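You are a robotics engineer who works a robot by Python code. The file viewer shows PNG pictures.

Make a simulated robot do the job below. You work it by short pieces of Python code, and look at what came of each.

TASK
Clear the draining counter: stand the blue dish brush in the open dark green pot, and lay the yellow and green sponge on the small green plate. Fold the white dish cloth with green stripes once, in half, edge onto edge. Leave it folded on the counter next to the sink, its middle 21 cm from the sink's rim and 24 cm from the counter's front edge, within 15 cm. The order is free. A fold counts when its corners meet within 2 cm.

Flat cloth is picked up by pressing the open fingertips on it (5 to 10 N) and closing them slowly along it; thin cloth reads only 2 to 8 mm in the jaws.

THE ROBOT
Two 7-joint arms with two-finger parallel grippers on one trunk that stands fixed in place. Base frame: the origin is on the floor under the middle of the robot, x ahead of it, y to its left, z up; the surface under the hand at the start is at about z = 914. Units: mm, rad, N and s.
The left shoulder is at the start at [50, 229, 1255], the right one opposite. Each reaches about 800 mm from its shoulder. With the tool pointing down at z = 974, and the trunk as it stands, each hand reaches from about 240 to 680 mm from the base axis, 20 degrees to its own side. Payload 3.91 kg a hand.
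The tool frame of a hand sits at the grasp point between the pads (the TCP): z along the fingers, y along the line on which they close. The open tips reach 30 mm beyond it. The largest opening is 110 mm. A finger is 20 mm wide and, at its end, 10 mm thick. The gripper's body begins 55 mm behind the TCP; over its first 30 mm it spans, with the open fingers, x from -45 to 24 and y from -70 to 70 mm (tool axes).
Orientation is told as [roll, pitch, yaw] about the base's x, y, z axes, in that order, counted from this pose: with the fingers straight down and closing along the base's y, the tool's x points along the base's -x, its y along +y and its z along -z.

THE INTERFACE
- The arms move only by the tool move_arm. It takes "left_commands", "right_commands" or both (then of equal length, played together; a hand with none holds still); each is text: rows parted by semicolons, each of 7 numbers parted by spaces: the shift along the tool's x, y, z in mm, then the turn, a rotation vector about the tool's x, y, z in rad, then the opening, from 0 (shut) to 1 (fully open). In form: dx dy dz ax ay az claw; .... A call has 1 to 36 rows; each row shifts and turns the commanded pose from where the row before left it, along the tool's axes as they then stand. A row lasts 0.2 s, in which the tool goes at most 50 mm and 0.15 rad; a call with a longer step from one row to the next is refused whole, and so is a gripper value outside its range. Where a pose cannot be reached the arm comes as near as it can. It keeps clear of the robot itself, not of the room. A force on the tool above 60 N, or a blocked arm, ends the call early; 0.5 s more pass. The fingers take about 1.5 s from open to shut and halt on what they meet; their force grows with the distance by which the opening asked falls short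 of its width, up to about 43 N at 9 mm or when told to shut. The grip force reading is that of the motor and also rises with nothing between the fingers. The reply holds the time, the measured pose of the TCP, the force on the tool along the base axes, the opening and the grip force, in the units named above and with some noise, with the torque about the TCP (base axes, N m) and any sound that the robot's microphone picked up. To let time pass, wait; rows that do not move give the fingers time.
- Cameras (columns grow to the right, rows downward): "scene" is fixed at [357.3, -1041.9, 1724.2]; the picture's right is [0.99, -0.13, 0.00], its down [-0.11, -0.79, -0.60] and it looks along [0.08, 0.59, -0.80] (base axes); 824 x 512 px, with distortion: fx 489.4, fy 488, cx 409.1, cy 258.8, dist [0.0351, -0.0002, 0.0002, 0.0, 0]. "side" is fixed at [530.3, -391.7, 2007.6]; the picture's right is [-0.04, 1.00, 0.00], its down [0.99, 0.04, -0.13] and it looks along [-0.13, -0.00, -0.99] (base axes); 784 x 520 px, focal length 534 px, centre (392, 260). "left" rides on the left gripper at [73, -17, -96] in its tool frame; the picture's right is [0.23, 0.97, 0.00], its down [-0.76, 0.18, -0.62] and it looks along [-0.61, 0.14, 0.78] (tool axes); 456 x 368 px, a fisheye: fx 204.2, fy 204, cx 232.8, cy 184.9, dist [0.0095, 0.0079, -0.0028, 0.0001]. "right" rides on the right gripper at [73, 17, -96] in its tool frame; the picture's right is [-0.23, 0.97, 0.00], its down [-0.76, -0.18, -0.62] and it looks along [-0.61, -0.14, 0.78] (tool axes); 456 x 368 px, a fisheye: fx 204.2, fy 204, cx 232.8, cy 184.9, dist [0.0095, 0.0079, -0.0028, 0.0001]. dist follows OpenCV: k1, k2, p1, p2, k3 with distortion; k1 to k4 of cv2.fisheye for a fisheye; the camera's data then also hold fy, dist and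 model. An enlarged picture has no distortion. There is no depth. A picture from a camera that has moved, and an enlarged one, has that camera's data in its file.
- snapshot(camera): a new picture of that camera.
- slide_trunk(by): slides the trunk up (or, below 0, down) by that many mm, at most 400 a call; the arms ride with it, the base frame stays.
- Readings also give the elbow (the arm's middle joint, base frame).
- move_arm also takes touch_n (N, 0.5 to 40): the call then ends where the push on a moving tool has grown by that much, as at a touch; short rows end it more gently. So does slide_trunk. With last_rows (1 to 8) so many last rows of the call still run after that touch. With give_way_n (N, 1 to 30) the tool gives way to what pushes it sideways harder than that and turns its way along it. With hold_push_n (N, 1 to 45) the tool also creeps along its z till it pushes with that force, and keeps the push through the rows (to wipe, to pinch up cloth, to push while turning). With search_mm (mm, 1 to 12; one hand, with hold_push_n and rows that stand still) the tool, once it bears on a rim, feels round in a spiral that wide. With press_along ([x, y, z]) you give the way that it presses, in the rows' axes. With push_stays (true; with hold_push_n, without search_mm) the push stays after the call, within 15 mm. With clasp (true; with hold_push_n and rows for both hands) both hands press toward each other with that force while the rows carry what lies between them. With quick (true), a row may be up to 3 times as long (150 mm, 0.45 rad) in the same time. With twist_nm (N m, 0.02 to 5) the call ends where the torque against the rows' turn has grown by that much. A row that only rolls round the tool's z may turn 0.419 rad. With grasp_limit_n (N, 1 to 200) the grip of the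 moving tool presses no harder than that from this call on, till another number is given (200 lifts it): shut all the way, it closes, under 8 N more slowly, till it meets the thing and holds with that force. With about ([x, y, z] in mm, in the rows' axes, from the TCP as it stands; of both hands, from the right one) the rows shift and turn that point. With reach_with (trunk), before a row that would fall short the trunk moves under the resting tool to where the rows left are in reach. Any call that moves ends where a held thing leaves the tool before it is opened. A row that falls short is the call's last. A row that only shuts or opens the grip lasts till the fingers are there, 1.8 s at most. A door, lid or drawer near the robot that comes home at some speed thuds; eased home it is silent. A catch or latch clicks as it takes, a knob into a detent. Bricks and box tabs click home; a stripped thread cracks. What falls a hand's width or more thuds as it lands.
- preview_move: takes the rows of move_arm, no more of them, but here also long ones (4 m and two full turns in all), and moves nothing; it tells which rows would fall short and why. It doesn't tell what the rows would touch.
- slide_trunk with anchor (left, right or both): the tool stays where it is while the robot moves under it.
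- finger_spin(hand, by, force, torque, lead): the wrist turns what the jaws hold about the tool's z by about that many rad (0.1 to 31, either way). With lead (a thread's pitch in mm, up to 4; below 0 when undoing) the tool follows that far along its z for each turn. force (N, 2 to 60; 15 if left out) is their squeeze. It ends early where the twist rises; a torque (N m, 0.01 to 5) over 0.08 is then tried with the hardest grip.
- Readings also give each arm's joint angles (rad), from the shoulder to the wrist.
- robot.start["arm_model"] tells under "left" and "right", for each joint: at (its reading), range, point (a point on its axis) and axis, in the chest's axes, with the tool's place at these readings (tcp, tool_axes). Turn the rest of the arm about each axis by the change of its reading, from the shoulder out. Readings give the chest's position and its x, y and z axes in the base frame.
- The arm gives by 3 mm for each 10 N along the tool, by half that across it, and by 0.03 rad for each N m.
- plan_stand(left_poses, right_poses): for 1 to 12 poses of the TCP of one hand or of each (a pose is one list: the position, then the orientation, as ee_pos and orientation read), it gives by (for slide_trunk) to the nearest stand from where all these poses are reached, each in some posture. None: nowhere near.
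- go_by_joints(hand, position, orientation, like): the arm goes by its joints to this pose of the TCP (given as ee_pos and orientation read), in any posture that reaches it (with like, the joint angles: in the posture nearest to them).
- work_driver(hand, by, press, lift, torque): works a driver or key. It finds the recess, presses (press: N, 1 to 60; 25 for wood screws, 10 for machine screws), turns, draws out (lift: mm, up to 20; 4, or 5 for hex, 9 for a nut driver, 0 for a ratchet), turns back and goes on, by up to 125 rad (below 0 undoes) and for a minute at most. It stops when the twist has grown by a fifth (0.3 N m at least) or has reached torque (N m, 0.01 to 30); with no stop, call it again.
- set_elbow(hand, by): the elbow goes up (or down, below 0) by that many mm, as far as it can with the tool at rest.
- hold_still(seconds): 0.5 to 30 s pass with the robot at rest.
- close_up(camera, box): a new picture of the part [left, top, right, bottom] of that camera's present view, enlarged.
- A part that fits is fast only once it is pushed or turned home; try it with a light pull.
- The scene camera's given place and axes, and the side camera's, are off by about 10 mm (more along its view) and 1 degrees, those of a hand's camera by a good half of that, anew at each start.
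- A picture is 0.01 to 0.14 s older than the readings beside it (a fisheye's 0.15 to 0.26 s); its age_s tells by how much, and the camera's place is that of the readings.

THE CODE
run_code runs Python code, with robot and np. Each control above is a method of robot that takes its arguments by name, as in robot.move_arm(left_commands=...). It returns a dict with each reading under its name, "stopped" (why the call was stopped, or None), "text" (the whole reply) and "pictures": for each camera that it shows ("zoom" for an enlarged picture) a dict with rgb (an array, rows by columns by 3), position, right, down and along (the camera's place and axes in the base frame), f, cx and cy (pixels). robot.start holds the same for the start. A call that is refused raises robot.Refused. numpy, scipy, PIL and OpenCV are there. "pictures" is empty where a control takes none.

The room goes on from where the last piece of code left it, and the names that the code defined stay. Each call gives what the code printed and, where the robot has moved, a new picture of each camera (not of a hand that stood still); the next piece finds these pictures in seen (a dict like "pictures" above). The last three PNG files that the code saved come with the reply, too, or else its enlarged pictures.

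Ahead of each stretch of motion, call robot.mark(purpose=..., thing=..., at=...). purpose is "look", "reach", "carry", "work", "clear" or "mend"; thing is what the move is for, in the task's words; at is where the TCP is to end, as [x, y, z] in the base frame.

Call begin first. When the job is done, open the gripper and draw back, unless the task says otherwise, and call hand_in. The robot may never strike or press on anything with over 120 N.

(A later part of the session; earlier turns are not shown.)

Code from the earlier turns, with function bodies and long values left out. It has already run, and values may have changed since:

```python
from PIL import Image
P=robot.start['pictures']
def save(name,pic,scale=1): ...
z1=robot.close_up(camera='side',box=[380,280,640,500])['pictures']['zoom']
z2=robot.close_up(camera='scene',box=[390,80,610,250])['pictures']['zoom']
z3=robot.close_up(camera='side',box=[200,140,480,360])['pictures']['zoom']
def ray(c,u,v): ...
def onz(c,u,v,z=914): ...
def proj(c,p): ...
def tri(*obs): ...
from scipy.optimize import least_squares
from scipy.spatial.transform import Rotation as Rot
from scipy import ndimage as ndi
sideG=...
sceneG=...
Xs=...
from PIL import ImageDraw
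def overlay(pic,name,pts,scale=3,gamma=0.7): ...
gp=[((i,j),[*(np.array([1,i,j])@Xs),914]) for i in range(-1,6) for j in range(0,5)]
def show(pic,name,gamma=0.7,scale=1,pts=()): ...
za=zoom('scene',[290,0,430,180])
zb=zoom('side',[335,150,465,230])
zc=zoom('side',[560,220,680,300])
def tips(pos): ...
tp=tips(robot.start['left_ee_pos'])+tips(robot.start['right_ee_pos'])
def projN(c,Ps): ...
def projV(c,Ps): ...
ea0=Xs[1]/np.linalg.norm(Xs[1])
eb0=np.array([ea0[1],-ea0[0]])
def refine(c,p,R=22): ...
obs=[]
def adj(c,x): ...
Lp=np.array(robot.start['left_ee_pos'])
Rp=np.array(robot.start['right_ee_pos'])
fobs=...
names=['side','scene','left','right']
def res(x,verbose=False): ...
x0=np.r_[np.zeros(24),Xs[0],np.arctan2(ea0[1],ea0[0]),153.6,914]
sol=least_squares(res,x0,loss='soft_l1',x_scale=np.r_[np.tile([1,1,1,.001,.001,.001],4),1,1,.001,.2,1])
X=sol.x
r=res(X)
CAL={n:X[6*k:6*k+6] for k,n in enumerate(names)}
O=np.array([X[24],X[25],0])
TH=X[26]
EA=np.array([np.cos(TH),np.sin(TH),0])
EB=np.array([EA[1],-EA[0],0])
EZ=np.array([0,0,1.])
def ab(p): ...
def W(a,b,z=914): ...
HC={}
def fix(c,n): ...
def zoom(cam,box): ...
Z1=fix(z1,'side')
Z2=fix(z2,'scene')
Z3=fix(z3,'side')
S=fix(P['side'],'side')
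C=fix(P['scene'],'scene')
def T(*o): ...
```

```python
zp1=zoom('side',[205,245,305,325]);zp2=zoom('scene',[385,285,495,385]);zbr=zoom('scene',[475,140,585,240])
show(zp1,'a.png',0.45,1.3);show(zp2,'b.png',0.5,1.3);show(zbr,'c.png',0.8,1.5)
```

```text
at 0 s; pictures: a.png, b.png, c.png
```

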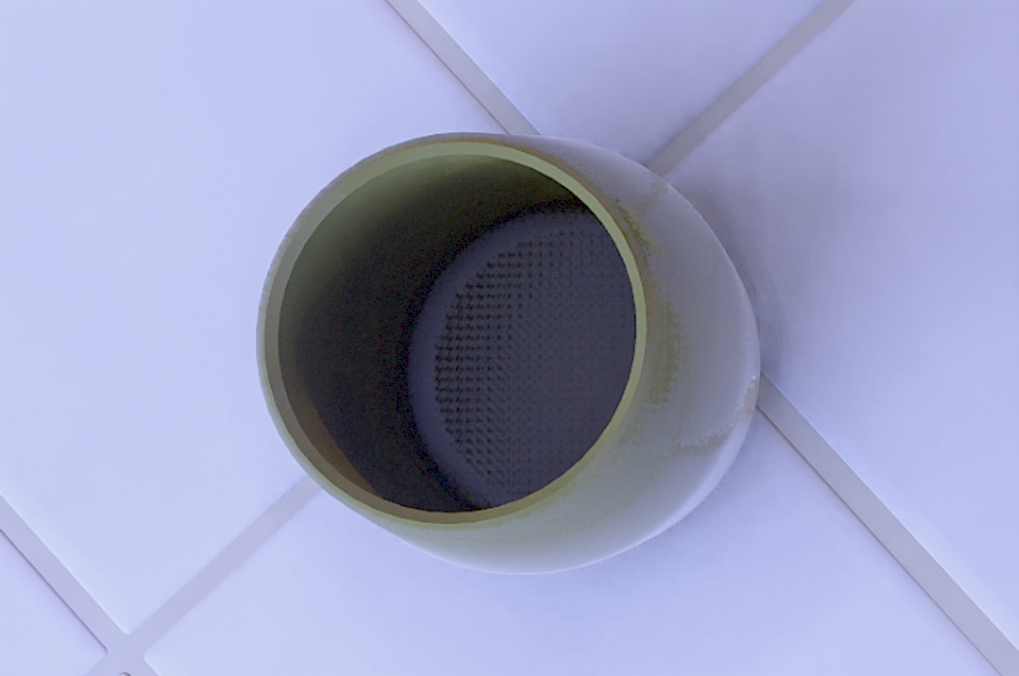

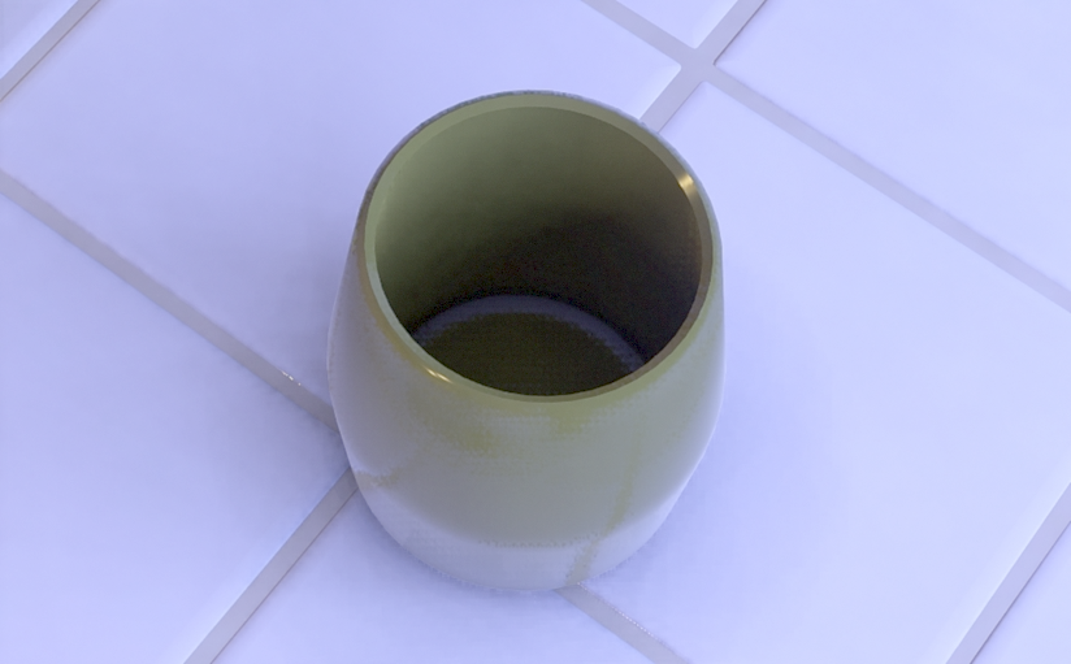

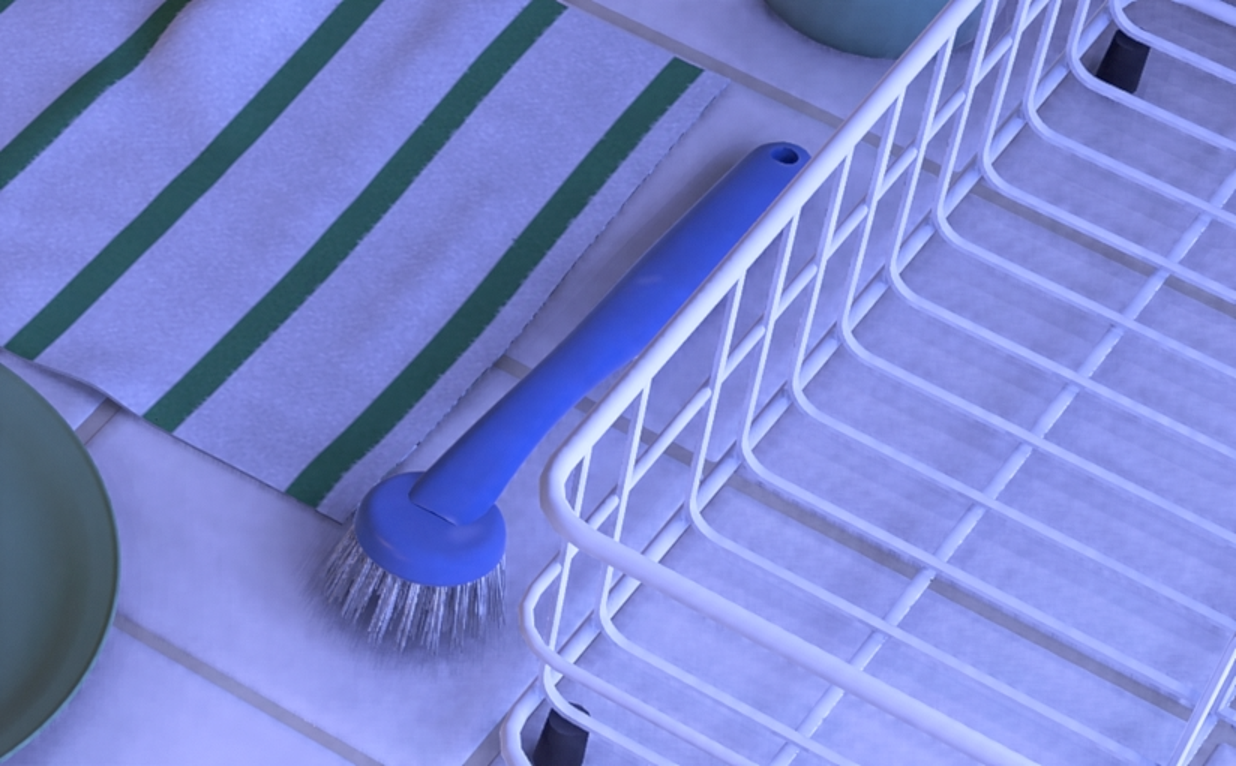

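```python
def fitcircle(obsl,x0):
    def r(x):
        return [np.linalg.norm(onz(c,u,v,x[2])[:2]-x[:2])-x[3] for c,u,v in obsl]
    s=least_squares(r,x0);return s.x,np.abs(s.fun).max()
o=[(zp1,u/1.3,v/1.3) for u,v in [(278,335),(457,154),(636,330),(457,512),(330,207),(585,459),(583,205),(331,460)]]+[(zp2,u/1.3,v/1.3) for u,v in [(375,245),(537,107),(700,255),(548,395),(420,343)]]
pot,e=fitcircle(o,[400,-660,1020,40]);print('pot inner',pot,e,ab(pot[:3]))
o=[(zp1,u/1.3,v/1.3) for u,v in [(408,370),(560,205),(455,255),(450,480)]]+[(zp2,u/1.3,v/1.3) for u,v in [(520,295),(420,332),(640,358),(590,312)]]
print('pot floor',fitcircle(o,[400,-660,920,40]))
o=[(Z3,u,v) for u,v in [(462,371),(577,255),(692,371),(577,487)]]+[(Z2,u,v) for u,v in [(28,400),(165,294),(307,400),(165,504)]]
plate,e=fitcircle(o,[450,-350,935,100]);print('plate',plate,e,ab(plate[:3]))
zs=zoom('scene',[290,235,380,310]);zs2=zoom('side',[310,165,400,240]);show(zs,'a.png',.6);show(zs2,'b.png',.6)
zr=zoom('side',[340,360,520,520]);show(zr,'c.png',.7,1.6)
```

```text
pot inner [ 451.7 -666.1 1023.4   39.8] 0.8401514141922632 [ 181.6  339.6 1023.4]
pot floor (array([ 451.8, -666.7,  924.7,   39.2]), np.float64(1.1038067671205312))
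plate [ 459.6 -345.1  933.8   99.5] 0.8236958783432726 [414.6 118.5 933.8]
at 0 s; pictures: a.png, b.png, c.png
```

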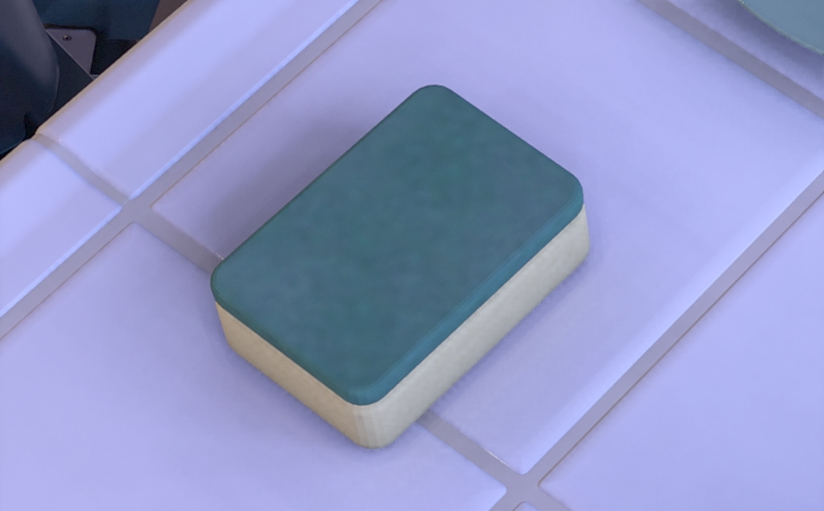

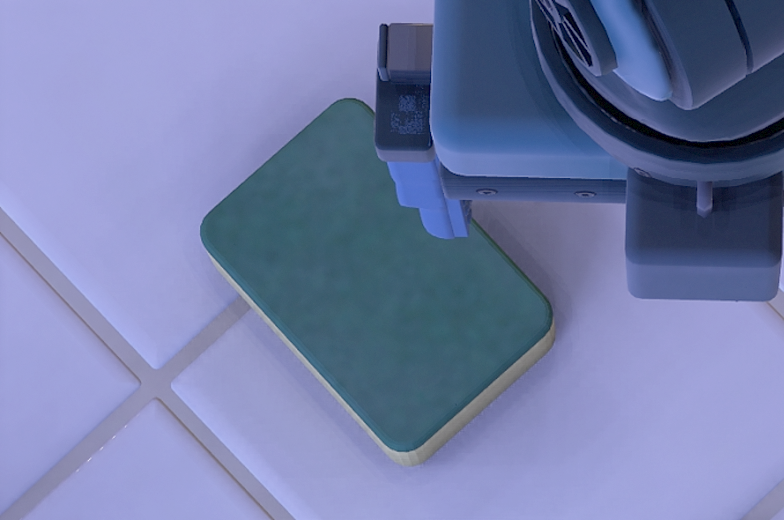

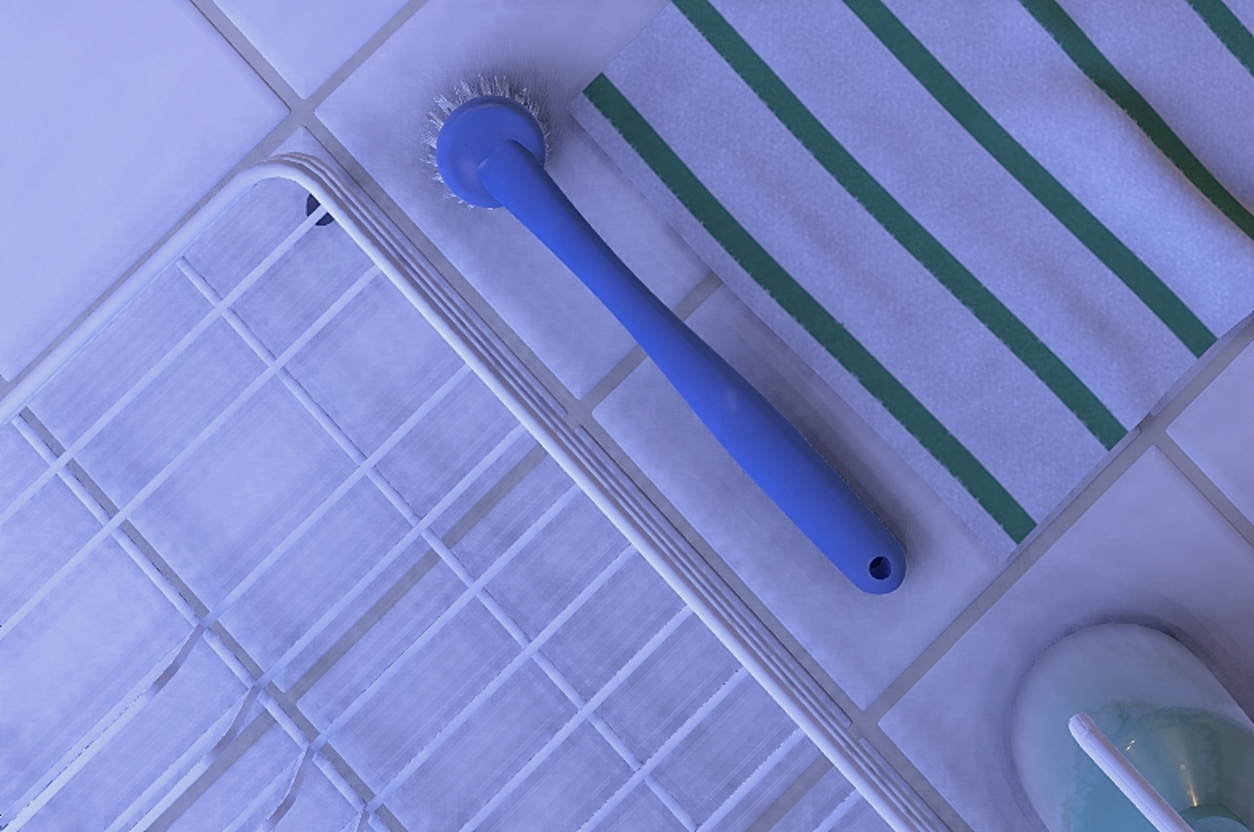

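```python
for a,b in [((434,85),(553,318)),((582,195),(404,452)),((360,398),(202,230)),((212,283),(347,99))]:
    print('sponge',T((zs,*a),(zs2,*b)))
def planeinter(pts1,c1,c2,uv2):
    o,d1=ray(c1,*pts1[0]);_,d2=ray(c1,*pts1[1]);n=np.cross(d1,d2)
    o2,d=ray(c2,*uv2);return o2+d*((o-o2)@n)/(d@n)
rimline=[(330/1.6,203/1.6),(890/1.6,806/1.6)]
for uv in [(600,420),(960,10)]: print('rim',ab(planeinter(rimline,zr,zbr,(uv[0]/1.5,uv[1]/1.5))))
print('rim corner',T((zr,272/1.6,170/1.6),(zbr,552/1.5,490/1.5)))
bl=[(503/1.6,162/1.6),(880/1.6,568/1.6)]
for uv in [(435,505),(470,470),(520,410),(560,370),(610,322),(660,275),(720,215),(785,157)]: print('brush',ab(planeinter(bl,zr,zbr,(uv[0]/1.5,uv[1]/1.5))))
for l,r,z in [((481,182),(525,147),950),((560,252),(580,218),948),((615,318),(645,286),945),((690,405),(727,364),938),((765,495),(812,448),932),((850,580),(895,540),926)]:
    print(ab(onz(zr,l[0]/1.6,l[1]/1.6,z)),ab(onz(zr,r[0]/1.6,r[1]/1.6,z)))
print('end',ab(onz(zr,897/1.6,587/1.6,923)),'head',ab(onz(zr,450/1.6,115/1.6,943)))
print('soap',ab(onz(zr,1100/1.6,720/1.6,915)),T((S,1035/2,998/2),(C,1136/2,190/2)))
print('front edge',ab(onz(S,1092/2,636/2,912)),ab(onz(S,984/2,526/2,912)),ab(onz(S,676/2,214/2,912)))
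print('sink',ab(onz(S,618/2,215/2,916)),ab(onz(S,243/2,550/2,916)),ab(onz(S,590/2,217/2,916)),ab(onz(S,249/2,515/2,916)),ab(onz(S,420/2,350/2,910)))
print('wall',ab(onz(S,1290/2,840/2,915)),ab(onz(S,1150/2,975/2,915)))
ze=zoom('scene',[395,95,495,180]);show(ze,'a.png',.8,1.6)
ze2=zoom('side',[410,295,600,475]);show(ze2,'b.png',.7,2)
```

```text
sponge ('xyz', array([ 286.4, -431.6,  943.4]), 'ab', array([231. ,  57. , 943.4]), 0.1)
sponge ('xyz', array([ 327.3, -474.5,  940.4]), 'ab', array([229.5, 116.2, 940.4]), 0.2)
sponge ('xyz', array([ 262. , -537.2,  941.9]), 'ab', array([139. , 114.3, 941.9]), 0.2)
sponge ('xyz', array([ 221.5, -495.3,  944.3]), 'ab', array([140. ,  56. , 944.3]), 0.1)
rim [ 505.9  312.1 1034.3]
rim [ 708.5  311.2 1029.9]
rim corner ('xyz', array([ 640.6, -445.6, 1041.8]), 'ab', array([ 471.2,  317.7, 1041.8]), 0.7)
brush [530.7 264.8 948.6]
brush [550.  264.9 946.5]
brush [577.  264.7 948.3]
brush [600.1 264.9 945.8]
brush [630.  265.1 941.7]
brush [661.1 265.4 936.9]
brush [699.1 265.6 932.8]
brush [743.3 266.1 924.4]
[532.  275.8 950. ] [534.1 254.9 950. ]
[571.1 272.  948. ] [567.3 257.9 948. ]
[603.  273.9 945. ] [602.4 257.6 945. ]
[646.3 275.9 938. ] [645.1 255.3 938. ]
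[690.3 278.5 932. ] [690.2 253.7 932. ]
[735.7 277.2 926. ] [737.  254.7 926. ]
end [750.5 266.3 923. ] head [506.6 267.8 943. ]
soap [839.5 244.9 915. ] ('xyz', array([ 805.2, -175.5, 1073.9]), 'ab', array([ 778.7,  243.5, 1073.9]), 1.2)
front edge [626.5 -43.2 912. ] [469.5 -43.  912. ] [ -3.3 -41.3 912. ]
sink [-44.4   5.9 916. ] [-43.8 536.  916. ] [-63.7  29.4 916. ] [-67.9 507.8 916. ] [-81.6 261.1 910. ]
wall [903.3 -41.1 915. ] [897.7 152.9 915. ]
at 0 s; pictures: a.png, b.png
```

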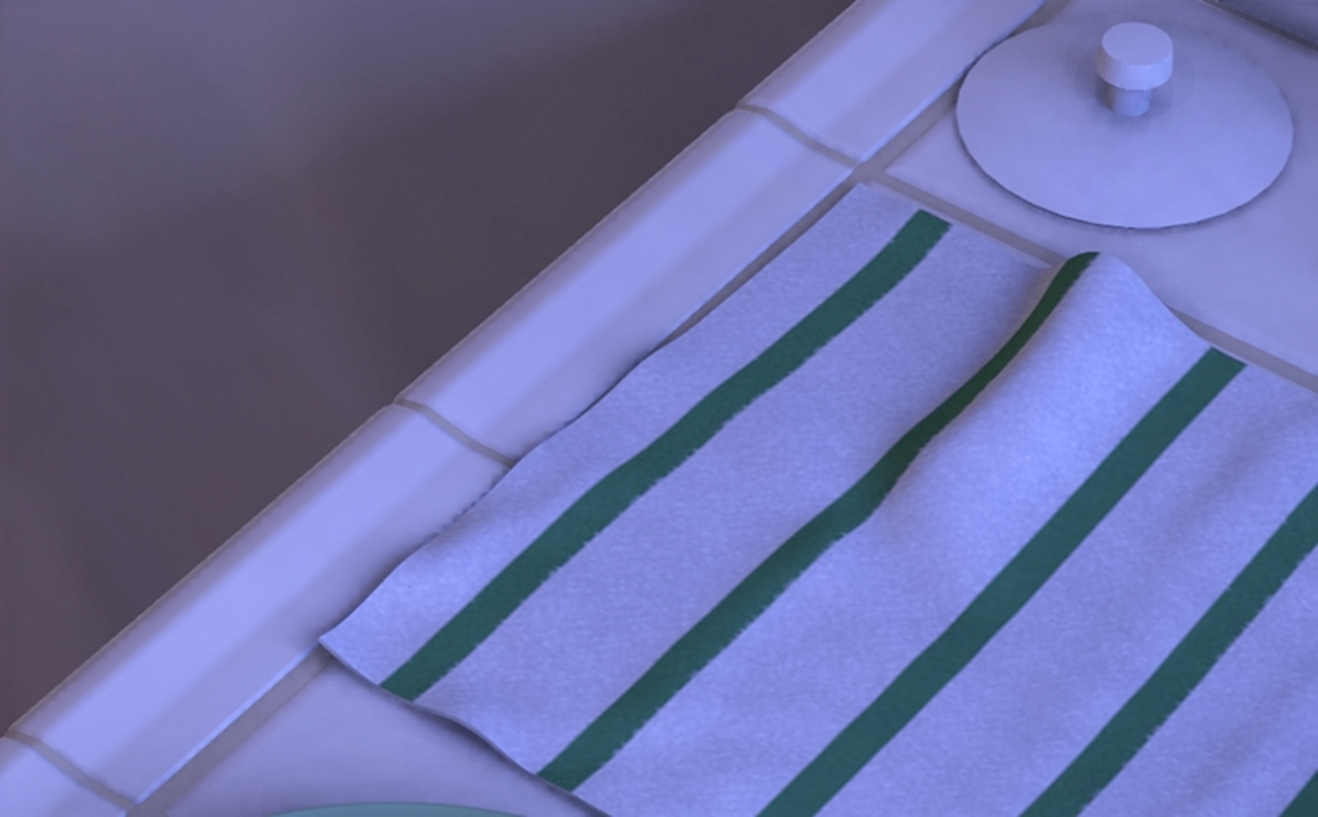

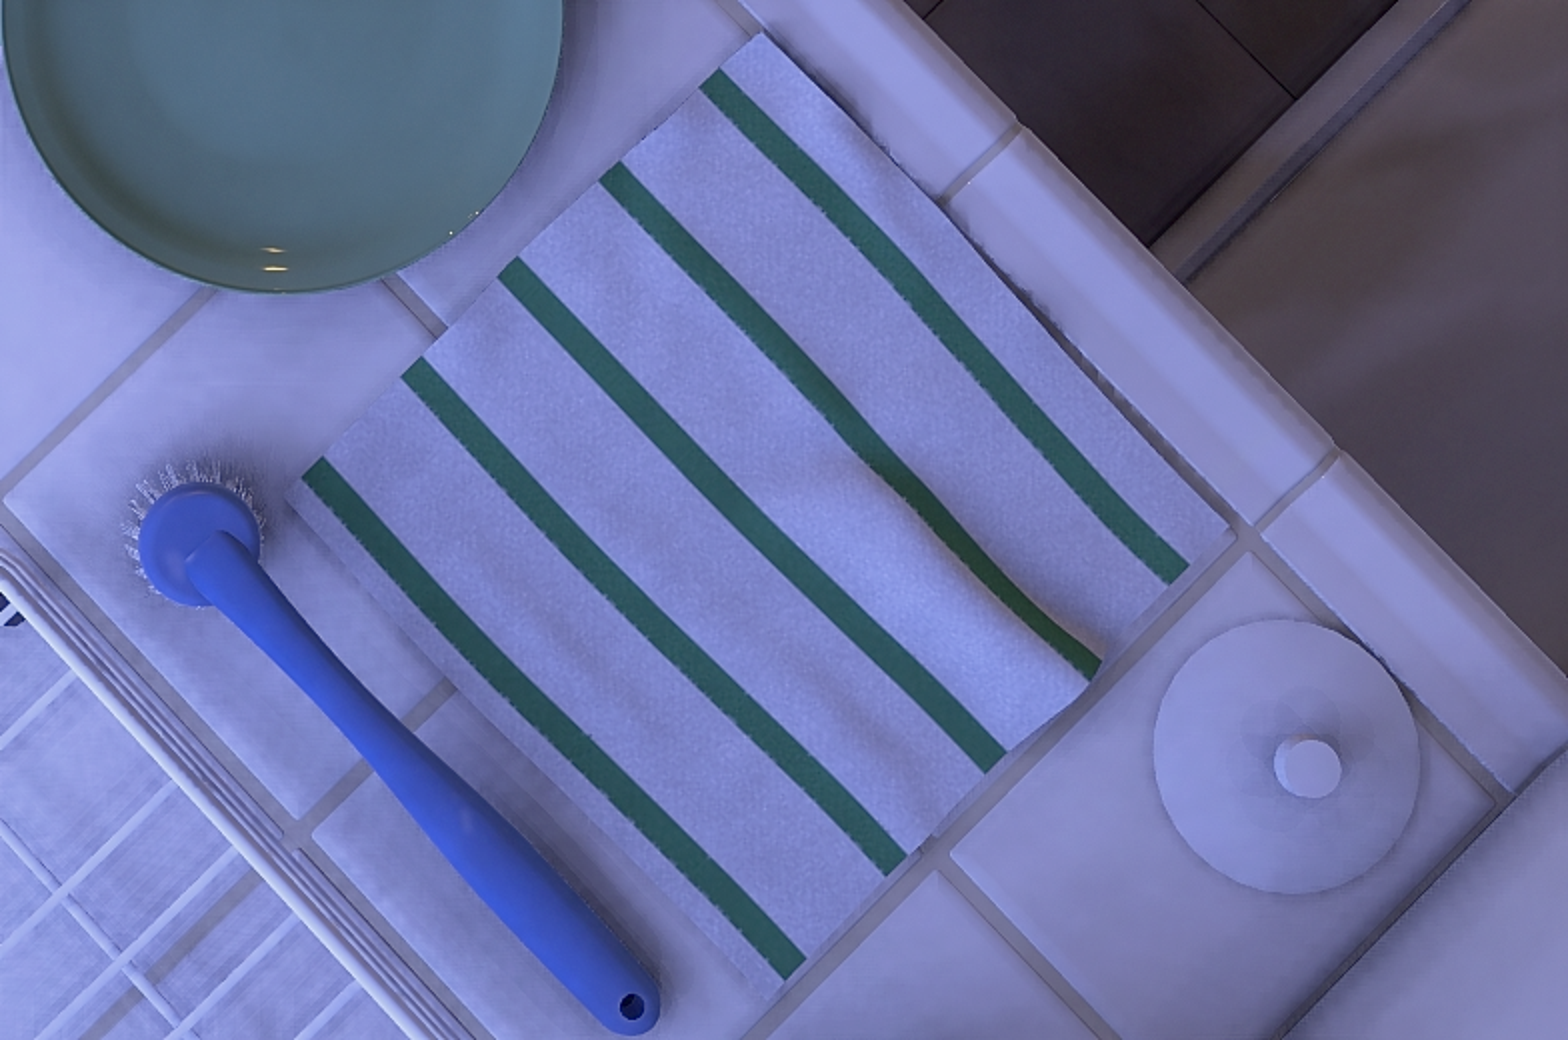

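```python
R0=np.diag([-1.,1,-1])
def Rof(o): return Rot.from_euler('xyz',o).as_matrix()@R0
def oof(R): return Rot.from_matrix(R@R0).as_euler('xyz')
def rv(axis,deg): 
    axis=np.array(axis,float);return Rot.from_rotvec(axis/np.linalg.norm(axis)*np.radians(deg)).as_matrix()
def Ryaw(deg): return rv(EZ,deg)@R0
AM=robot.start['arm_model']
def fk(h,q,chest=1255.4):
    m=AM[h];Rc=np.eye(3);t=np.zeros(3);pts=[]
    for i in range(7):
        p=np.array(m['point'][i]);ax=np.array(m['axis'][i]);ax=ax/np.linalg.norm(ax)
        pts.append(Rc@p+t+[0,0,chest])
        Ri=Rot.from_rotvec(ax*(q[i]-m['at'][i])).as_matrix()
        t=t+Rc@(p-Ri@p);Rc=Rc@Ri
    return Rc@np.array(m['tcp'])+t+[0,0,chest],Rc@np.array(m['tool_axes']).T,np.array(pts)
def ik(h,p,R,q0,chest=1255.4,w=1.0,marg=0.03):
    rg=np.array(AM[h]['range']);lo=rg[:,0]+marg;hi=rg[:,1]-marg
    q0=np.clip(q0,lo+1e-4,hi-1e-4)
    def r(q):
        a,B,_=fk(h,q,chest);return np.r_[a-p,200*Rot.from_matrix(B@R.T).as_rotvec(),w*(q-q0)]
    s=least_squares(r,q0,bounds=(lo,hi),max_nfev=60)
    return s.x,np.linalg.norm(s.fun[:6])
ST=dict(robot.start)
def upd(r):
    for k,v in r.items():
        if k not in('pictures','text'):ST[k]=v
    return r
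def pose(h): return np.array(ST[h+'_ee_pos'],float),Rof(ST[h+'_orientation'])
np.set_printoptions(precision=2,suppress=True)
YA=np.degrees(TH)
def frame(z,y):
    z=np.array(z,float);z/=np.linalg.norm(z);y=np.array(y,float);y=y-z*(y@z);y/=np.linalg.norm(y);return np.array([np.cross(y,z),y,z]).T
qR=np.array(ST['right_joint angles']);qL=np.array(ST['left_joint angles'])
for ch in(1255,1150):
  for yaw in(YA,YA-90,YA-180):
    q,e=ik('right',W(185,86,950),Ryaw(yaw),qR,ch);print('sponge',ch,round(yaw),q,round(e,1),fk('right',q,ch)[2][3])
for ch in(1255,1150):
  for sgn in(1,-1):
    for th,ph in[(10,28),(25,28)]:
        R=rv(EA,ph*np.sign(np.cross(EA,-EZ)@EB))@frame(-EZ*np.cos(np.radians(th))+EA*np.sin(np.radians(th)),sgn*EB)
        p=W(598,265,938)-18*R[:,2]
        q,e=ik('right',p,R,np.array([1.2,.5,-.5,.8,-.5,1,0]),ch);print('brush',ch,sgn,th,ph,q,round(e,1),fk('right',q,ch)[2][3],R[:,2])
print(robot.preview_move(right_commands="0 0 50 0 0 0 1")['text'])
```

```text
sponge 1255 45 [-0.74  2.54 -0.63  2.02 -2.83 -0.22 -1.93] 2.9 [ 228.64 -415.18 1427.95]
sponge 1255 -45 [-0.59  0.99  0.58  2.02 -2.04  1.69 -2.26] 0.0 [ -24.75 -494.68 1112.46]
sponge 1255 -135 [-0.4   0.82  0.57  2.02 -2.19  1.88 -0.81] 0.0 [ -14.6  -462.35 1060.42]
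sponge 1150 45 [-0.25  2.54 -0.76  2.32 -1.88  0.19 -2.97] 62.7 [ 125.11 -416.79 1385.75]
sponge 1150 -45 [ 0.38  2.08 -0.79  2.09 -1.29  1.05 -2.2 ] 0.0 [  11.41 -506.6  1283.91]
sponge 1150 -135 [ 0.24  2.16 -0.73  2.09 -1.21  0.95 -0.67] 0.0 [  26.58 -494.29 1309.87]
brush 1255 1 10 28 [ 1.33  0.52 -1.57  0.89 -2.09  1.01 -0.28] 0.0 [ 320.66 -365.86 1187.94] [ 0.45 -0.2  -0.87]
brush 1255 1 25 28 [ 1.17  0.67 -1.34  1.06 -2.14  0.82 -0.39] 0.0 [ 286.21 -406.97 1160.04] [ 0.6 -0.  -0.8]
brush 1255 -1 10 28 [ 1.12  0.47 -1.07  0.89 -2.43  1.16  2.72] 0.0 [ 309.79 -354.88 1140.34] [ 0.45 -0.2  -0.87]
brush 1255 -1 25 28 [ 0.91  0.54 -0.74  1.06 -2.44  1.01  2.54] 0.0 [ 273.4  -377.87 1098.75] [ 0.6 -0.  -0.8]
brush 1150 1 10 28 [ 1.49  0.59 -1.52  1.02 -2.04  1.21 -0.32] 0.0 [ 318.56 -383.63 1128.82] [ 0.45 -0.2  -0.87]
brush 1150 1 25 28 [ 1.33  0.74 -1.29  1.19 -2.07  1.03 -0.4 ] 0.0 [ 286.47 -423.42 1097.42] [ 0.6 -0.  -0.8]
brush 1150 -1 10 28 [ 1.27  0.53 -1.04  1.02 -2.36  1.38  2.7 ] 0.0 [ 316.76 -370.73 1077.62] [ 0.45 -0.2  -0.87]
brush 1150 -1 25 28 [ 1.09  0.63 -0.81  1.19 -2.33  1.21  2.6 ] 0.0 [ 285.57 -400.38 1042.2 ] [ 0.6 -0.  -0.8]
every row is in reach
at 0 s; pictures: scene, side
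```

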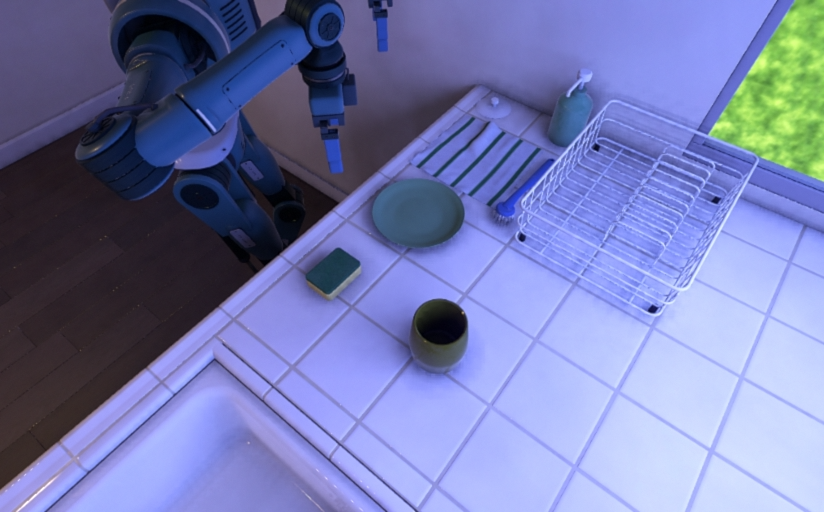

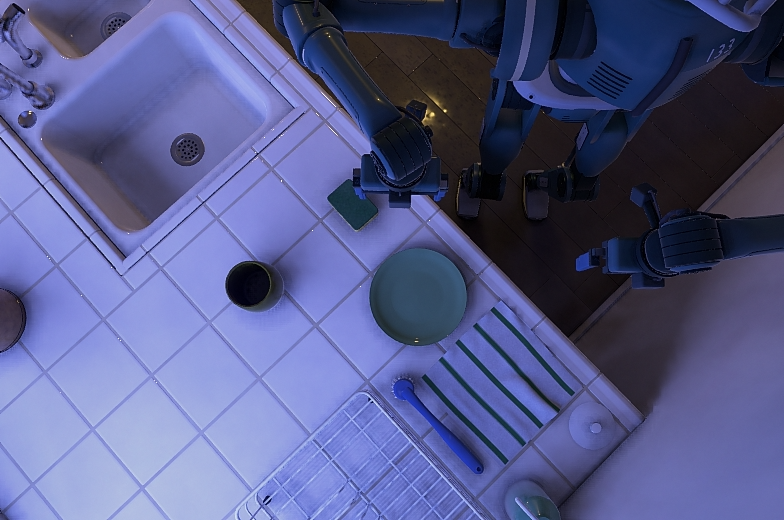

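```python
from scipy.spatial.transform import Slerp
OPEN={'left':1.0,'right':1.0}
def traj(wp,v=44,w=0.135,sm=3,start=None):
    # wp: {hand:[(p,R,open[,v]),...]} same count per hand
    hs=list(wp);n=len(wp[hs[0]]);K={}
    for h in hs:
        p,R=pose(h) if start is None else start[h][:2]
        K[h]=[(p,R,OPEN[h] if start is None else start[h][2])]+[tuple(x) for x in wp[h]]
    dur=[]
    for i in range(n):
        d=1e-3
        for h in hs:
            a,b=K[h][i],K[h][i+1];vv=b[3] if len(b)>3 else v
            d=max(d,np.linalg.norm(np.array(b[0])-a[0])/vv,Rot.from_matrix(a[1].T@b[1]).magnitude()/w,abs(b[2]-a[2])/0.14)
        dur.append(d)
    t=np.r_[0,np.cumsum(dur)];N=int(np.ceil(t[-1]+sm-1e-6));t=t*(N-sm)/t[-1];out={}
    for h in hs:
        sl=Slerp(t,Rot.from_matrix([k[1] for k in K[h]]));Pp=np.array([np.r_[k[0],k[2]] for k in K[h]]);L=[K[h][0][:3]]
        for k in range(1,N+1):
            ts=np.clip(np.linspace(k-sm,k,25),0,t[-1]);x=np.array([np.interp(ts,t,Pp[:,j]).mean() for j in range(4)])
            L.append((x[:3],sl(ts).mean().as_matrix(),x[3]))
        out[h]=L
    return out
def rows(L):
    o=[]
    for a,b in zip(L[:-1],L[1:]):
        d=a[1].T@(b[0]-a[0]);r=Rot.from_matrix(a[1].T@b[1]).as_rotvec()
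        o.append('%.2f %.2f %.2f %.4f %.4f %.4f %.3f'%(*d,*r,min(1,max(0,b[2]))))
    return '; '.join(o)
def report(r=None):
    if r is not None: print('stopped:',r.get('stopped'),'t',r.get('t'))
    for h in('left','right'):
        if r is not None and h+'_ee_pos' not in r: continue
        p,R=pose(h);print(h,'xyz',p,'ab',ab(p),'rpy',np.degrees(oof(R)).round(1),'F',ST[h+'_force'],'w',ST[h+'_width'],'gf',ST[h+'_grasp_force'],'q',np.array(ST[h+'_joint angles']),'elb',ST[h+'_elbow'])
    print('chest',ST['chest position'])
def prev(tr):
    print(len(next(iter(tr.values())))-1,'rows:',robot.preview_move(**{h+'_commands':rows(L) for h,L in tr.items()})['text'])
def go(tr,**k):
    r=upd(robot.move_arm(**{h+'_commands':rows(L) for h,L in tr.items()},**k))
    for h,L in tr.items():OPEN[h]=L[-1][2]
    report(r);return r
def grip(d,n=1,**k):
    r=upd(robot.move_arm(**{h+'_commands':'; '.join(['0 0 0 0 0 0 %.3f'%o]*n) for h,o in d.items()},**k));OPEN.update(d);report(r);return r
def mark(p,t,at): robot.mark(purpose=p,thing=t,at=[float(x) for x in at])
Rs=Ryaw(YA-180+0.9*0)
tr=traj({'right':[(W(185,86,1035),Rs,0.85),(W(185,86,1000),Rs,0.85,25)]})
prev(tr)
mark('reach','the yellow and green sponge',W(185,86,950))
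r=go(tr);print(r['text'])
hc=fix(r['pictures']['right'],'right')
overlay(hc,'a.png',[('s',W(a,b,943)) for a,b in[(231,57),(229.5,116.2),(139,114.3),(140,56)]]+[((i,j),W(i*X[27],j*X[27],914.5)) for i in range(0,3) for j in range(0,3)],2.5)
```

```text
22 rows: every row is in reach
stopped: None t 4.8
left xyz [ 415.3  -33.8 1186.6] ab [ 603.71 -132.63 1186.6 ] rpy [ 0.1  0.  -0.1] F [0.0, 0.0, -0.3] w 109.8 gf 0.0 q [ 1.81  0.15 -1.47  1.54 -1.34  1.71 -1.72] elb [349.2, 257.1, 1325.9]
right xyz [ 276.1 -485.3  999.8] ab [185.7   87.61 999.8 ] rpy [  -0.3    0.2 -134.8] F [0.1, 0.5, -0.1] w 94.5 gf 0.1 q [ 0.41  1.94 -0.91  2.06 -1.46  1.01 -0.56] elb [22.1, -522.9, 1349.8]
chest [-0.3, 0.4, 1255.2]
t: 4.8
left_ee_pos: [415.3, -33.8, 1186.6]
left_orientation: [0.001, 0.0, -0.001]
left_force: [0.0, 0.0, -0.3]
left_torque: [0.02, 0.02, -0.01]
left_width: 109.8
left_grasp_force: 0.0
left_joint angles: [1.806, 0.152, -1.468, 1.539, -1.339, 1.714, -1.724]
left_elbow: [349.2, 257.1, 1325.9]
right_ee_pos: [276.1, -485.3, 999.8]
right_orientation: [-0.006, 0.003, -2.353]
right_force: [0.1, 0.5, -0.1]
right_torque: [0.0, 0.02, -0.02]
right_width: 94.5
right_grasp_force: 0.1
right_joint angles: [0.408, 1.941, -0.906, 2.063, -1.456, 1.007, -0.564]
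right_elbow: [22.1, -522.9, 1349.8]
right joints allow a turn about the tool's z of: [4.363, -2.443]
trunk travel left (down, up): [-475.0, 28.0]
chest position: [-0.3, 0.4, 1255.2]
chest axes: [[1.0, 0.0, -0.0001], [0.0, 1.0, 0.0001], [0.0001, -0.0001, 1.0]]
Traceback (most recent call last):
  File "code10", line 51, in <module>
    hc=fix(r['pictures']['right'],'right')
           ~~~~~~~~~~~~~^^^^^^^^^
KeyError: 'right'
at 5 s; pictures: scene, right, side
```

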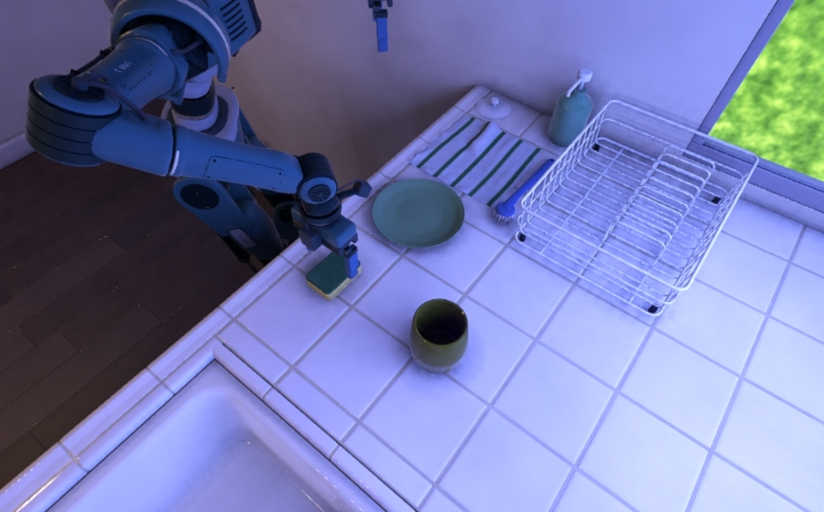

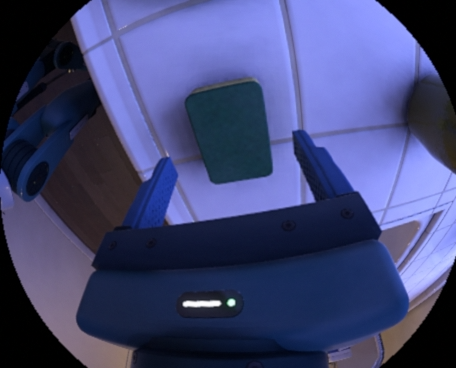

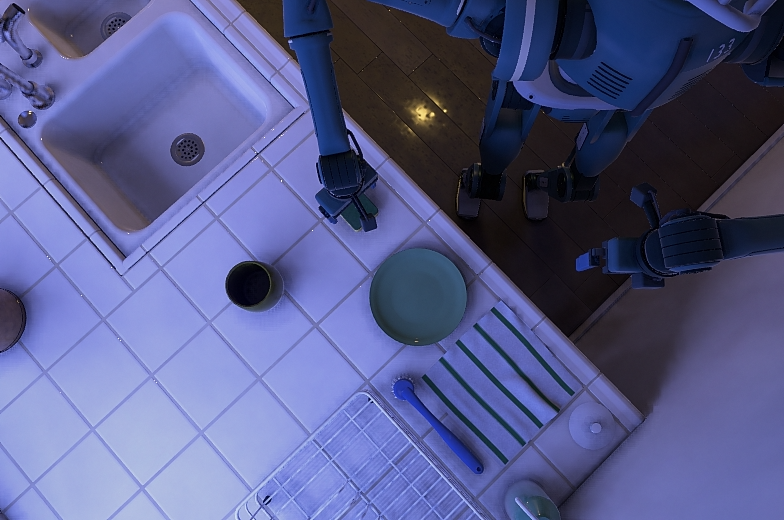

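```python
hc=fix(seen['right'],'right');hc1=seen['right']
overlay(hc,'a.png',[('s',W(a,b,943)) for a,b in[(231,57),(229.5,116.2),(139,114.3),(140,56)]]+[((i,j),W(i*X[27],j*X[27],914.5)) for i in range(0,3) for j in range(0,3)],2.5)
```

```text
at 5 s; pictures: a.png
```

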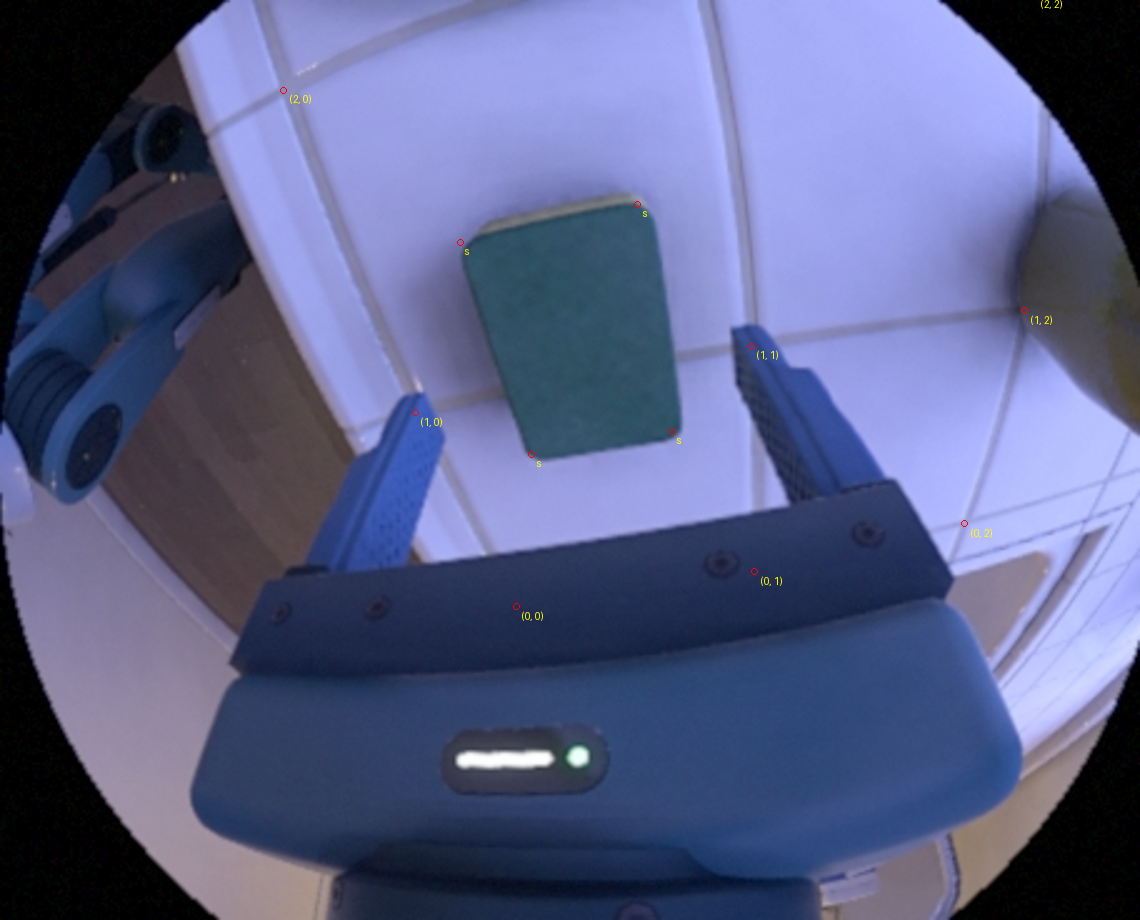

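```python
go(traj({'right':[(W(185,86.5,951),Rs,0.8,25)]},sm=2))
r=grip({'right':0.0},grasp_limit_n=9)
show(zoom('scene',[280,200,400,310]),'a.png',.7)
```

```text
stopped: None t 6.1
left xyz [ 415.3  -33.8 1186.6] ab [ 603.71 -132.63 1186.6 ] rpy [ 0.1  0.  -0.1] F [-0.6, 0.2, 1.2] w 109.8 gf 0.0 q [ 1.81  0.15 -1.47  1.54 -1.34  1.71 -1.72] elb [349.2, 257.1, 1325.9]
right xyz [ 274.6 -485.8  951.2] ab [184.29  86.9  951.2 ] rpy [   0.3    0.2 -135. ] F [-0.2, -0.6, 0.4] w 88.7 gf 0.0 q [ 0.34  1.84 -0.96  2.02 -1.59  0.92 -0.5 ] elb [37.0, -533.5, 1322.8]
chest [-0.3, 0.4, 1255.2]
stopped: None t 9.1
left xyz [ 415.2  -33.7 1186.6] ab [ 603.71 -132.77 1186.6 ] rpy [ 0.1  0.  -0.1] F [-0.3, -0.2, -0.1] w 109.8 gf 0.1 q [ 1.81  0.15 -1.47  1.54 -1.34  1.71 -1.72] elb [349.2, 257.1, 1325.9]
right xyz [ 273.8 -485.3  952.3] ab [184.08  85.98 952.3 ] rpy [   0.3    0.2 -135. ] F [0.4, 0.5, 0.2] w 50.7 gf 6.1 q [ 0.34  1.84 -0.95  2.02 -1.59  0.92 -0.5 ] elb [37.0, -533.5, 1322.8]
chest [-0.4, 0.5, 1255.2]
at 9 s; pictures: scene, right, side, a.png
```

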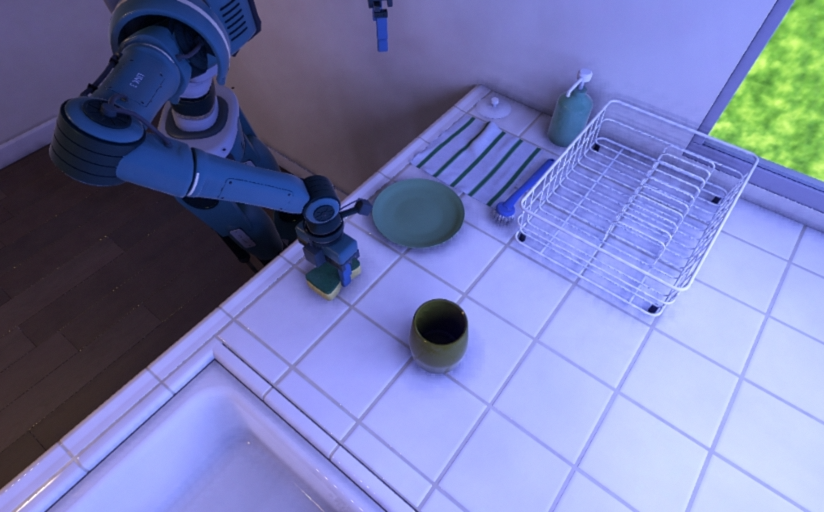

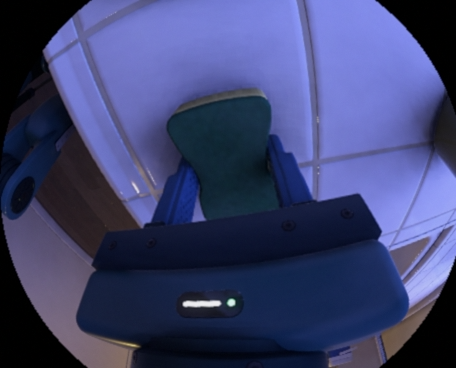

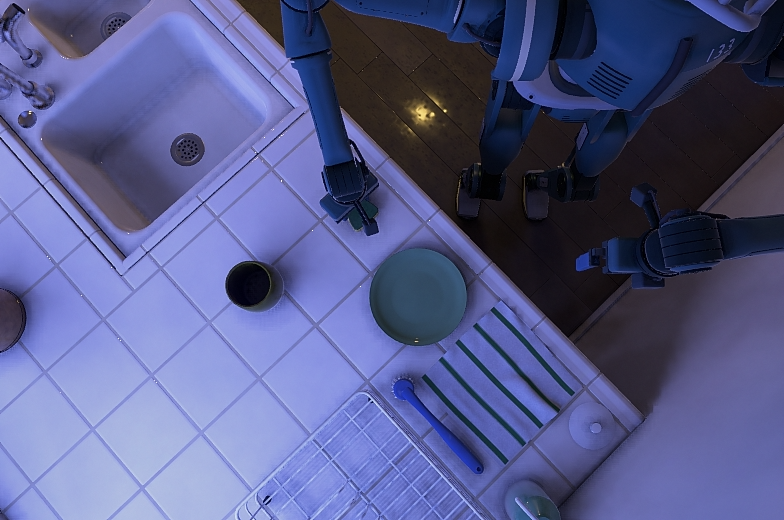

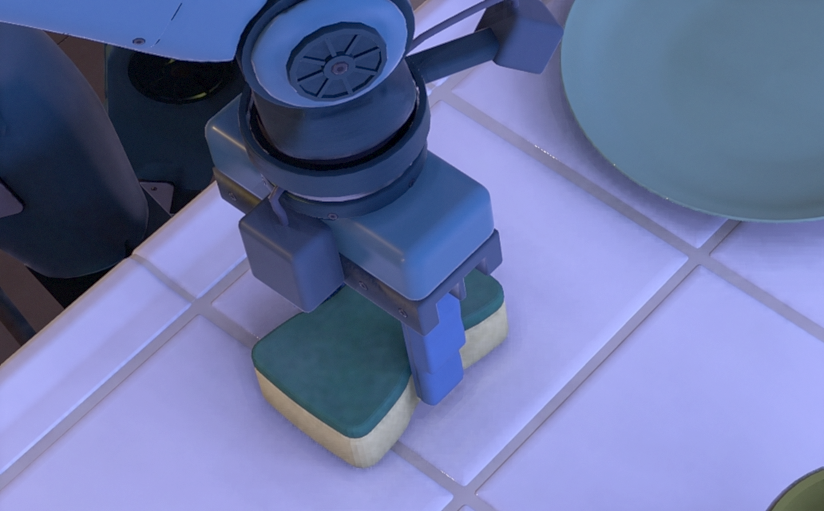

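```python
mark('carry','the yellow and green sponge',W(414.5,118.5,958))
go(traj({'right':[(W(190,87,1012),Rs,0,30),(W(405,117,1018),Rs,0),(W(414.5,118.5,969),Rs,0,25)]}))
r=go(traj({'right':[(W(414.5,118.5,953),Rs,0,3)]},sm=1),touch_n=2)
show(zoom('scene',[360,140,490,260]),'a.png',.7)
```

```text
stopped: None t 12.0
left xyz [ 415.3  -33.8 1186.6] ab [ 603.71 -132.63 1186.6 ] rpy [ 0.1  0.  -0.1] F [1.2, -0.5, 0.5] w 109.8 gf 0.0 q [ 1.8   0.15 -1.47  1.54 -1.34  1.71 -1.72] elb [348.3, 256.5, 1328.2]
right xyz [ 459.3 -343.9  967.5] ab [415.19 117.49 967.5 ] rpy [   0.    -0.1 -135. ] F [-0.5, 0.1, -1.1] w 55.4 gf 3.9 q [ 0.73  0.94 -0.72  1.68 -2.02  1.72 -0.28] elb [188.0, -469.4, 1119.8]
chest [0.3, -0.8, 1256.0]
stopped: stopped in row 5 (right hand): the force on the tool changed by as much as was asked; the commanded pose now lies on the row's line, as far along as the tool got t 13.6
left xyz [ 415.1  -33.6 1186.7] ab [ 603.71 -132.91 1186.7 ] rpy [ 0.1  0.  -0.1] F [-0.4, -0.5, -0.7] w 109.8 gf 0.2 q [ 1.8   0.15 -1.47  1.54 -1.34  1.71 -1.72] elb [351.1, 258.0, 1329.6]
right xyz [ 459.1 -344.2  957.3] ab [414.83 117.56 957.3 ] rpy [   0.    -0.1 -135. ] F [0.2, -0.2, 0.9] w 49.6 gf 5.9 q [ 0.71  0.94 -0.72  1.67 -2.03  1.7  -0.29] elb [189.1, -472.3, 1118.4]
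chest [0.1, -0.7, 1256.0]
at 14 s; pictures: scene, right, side, a.png
```

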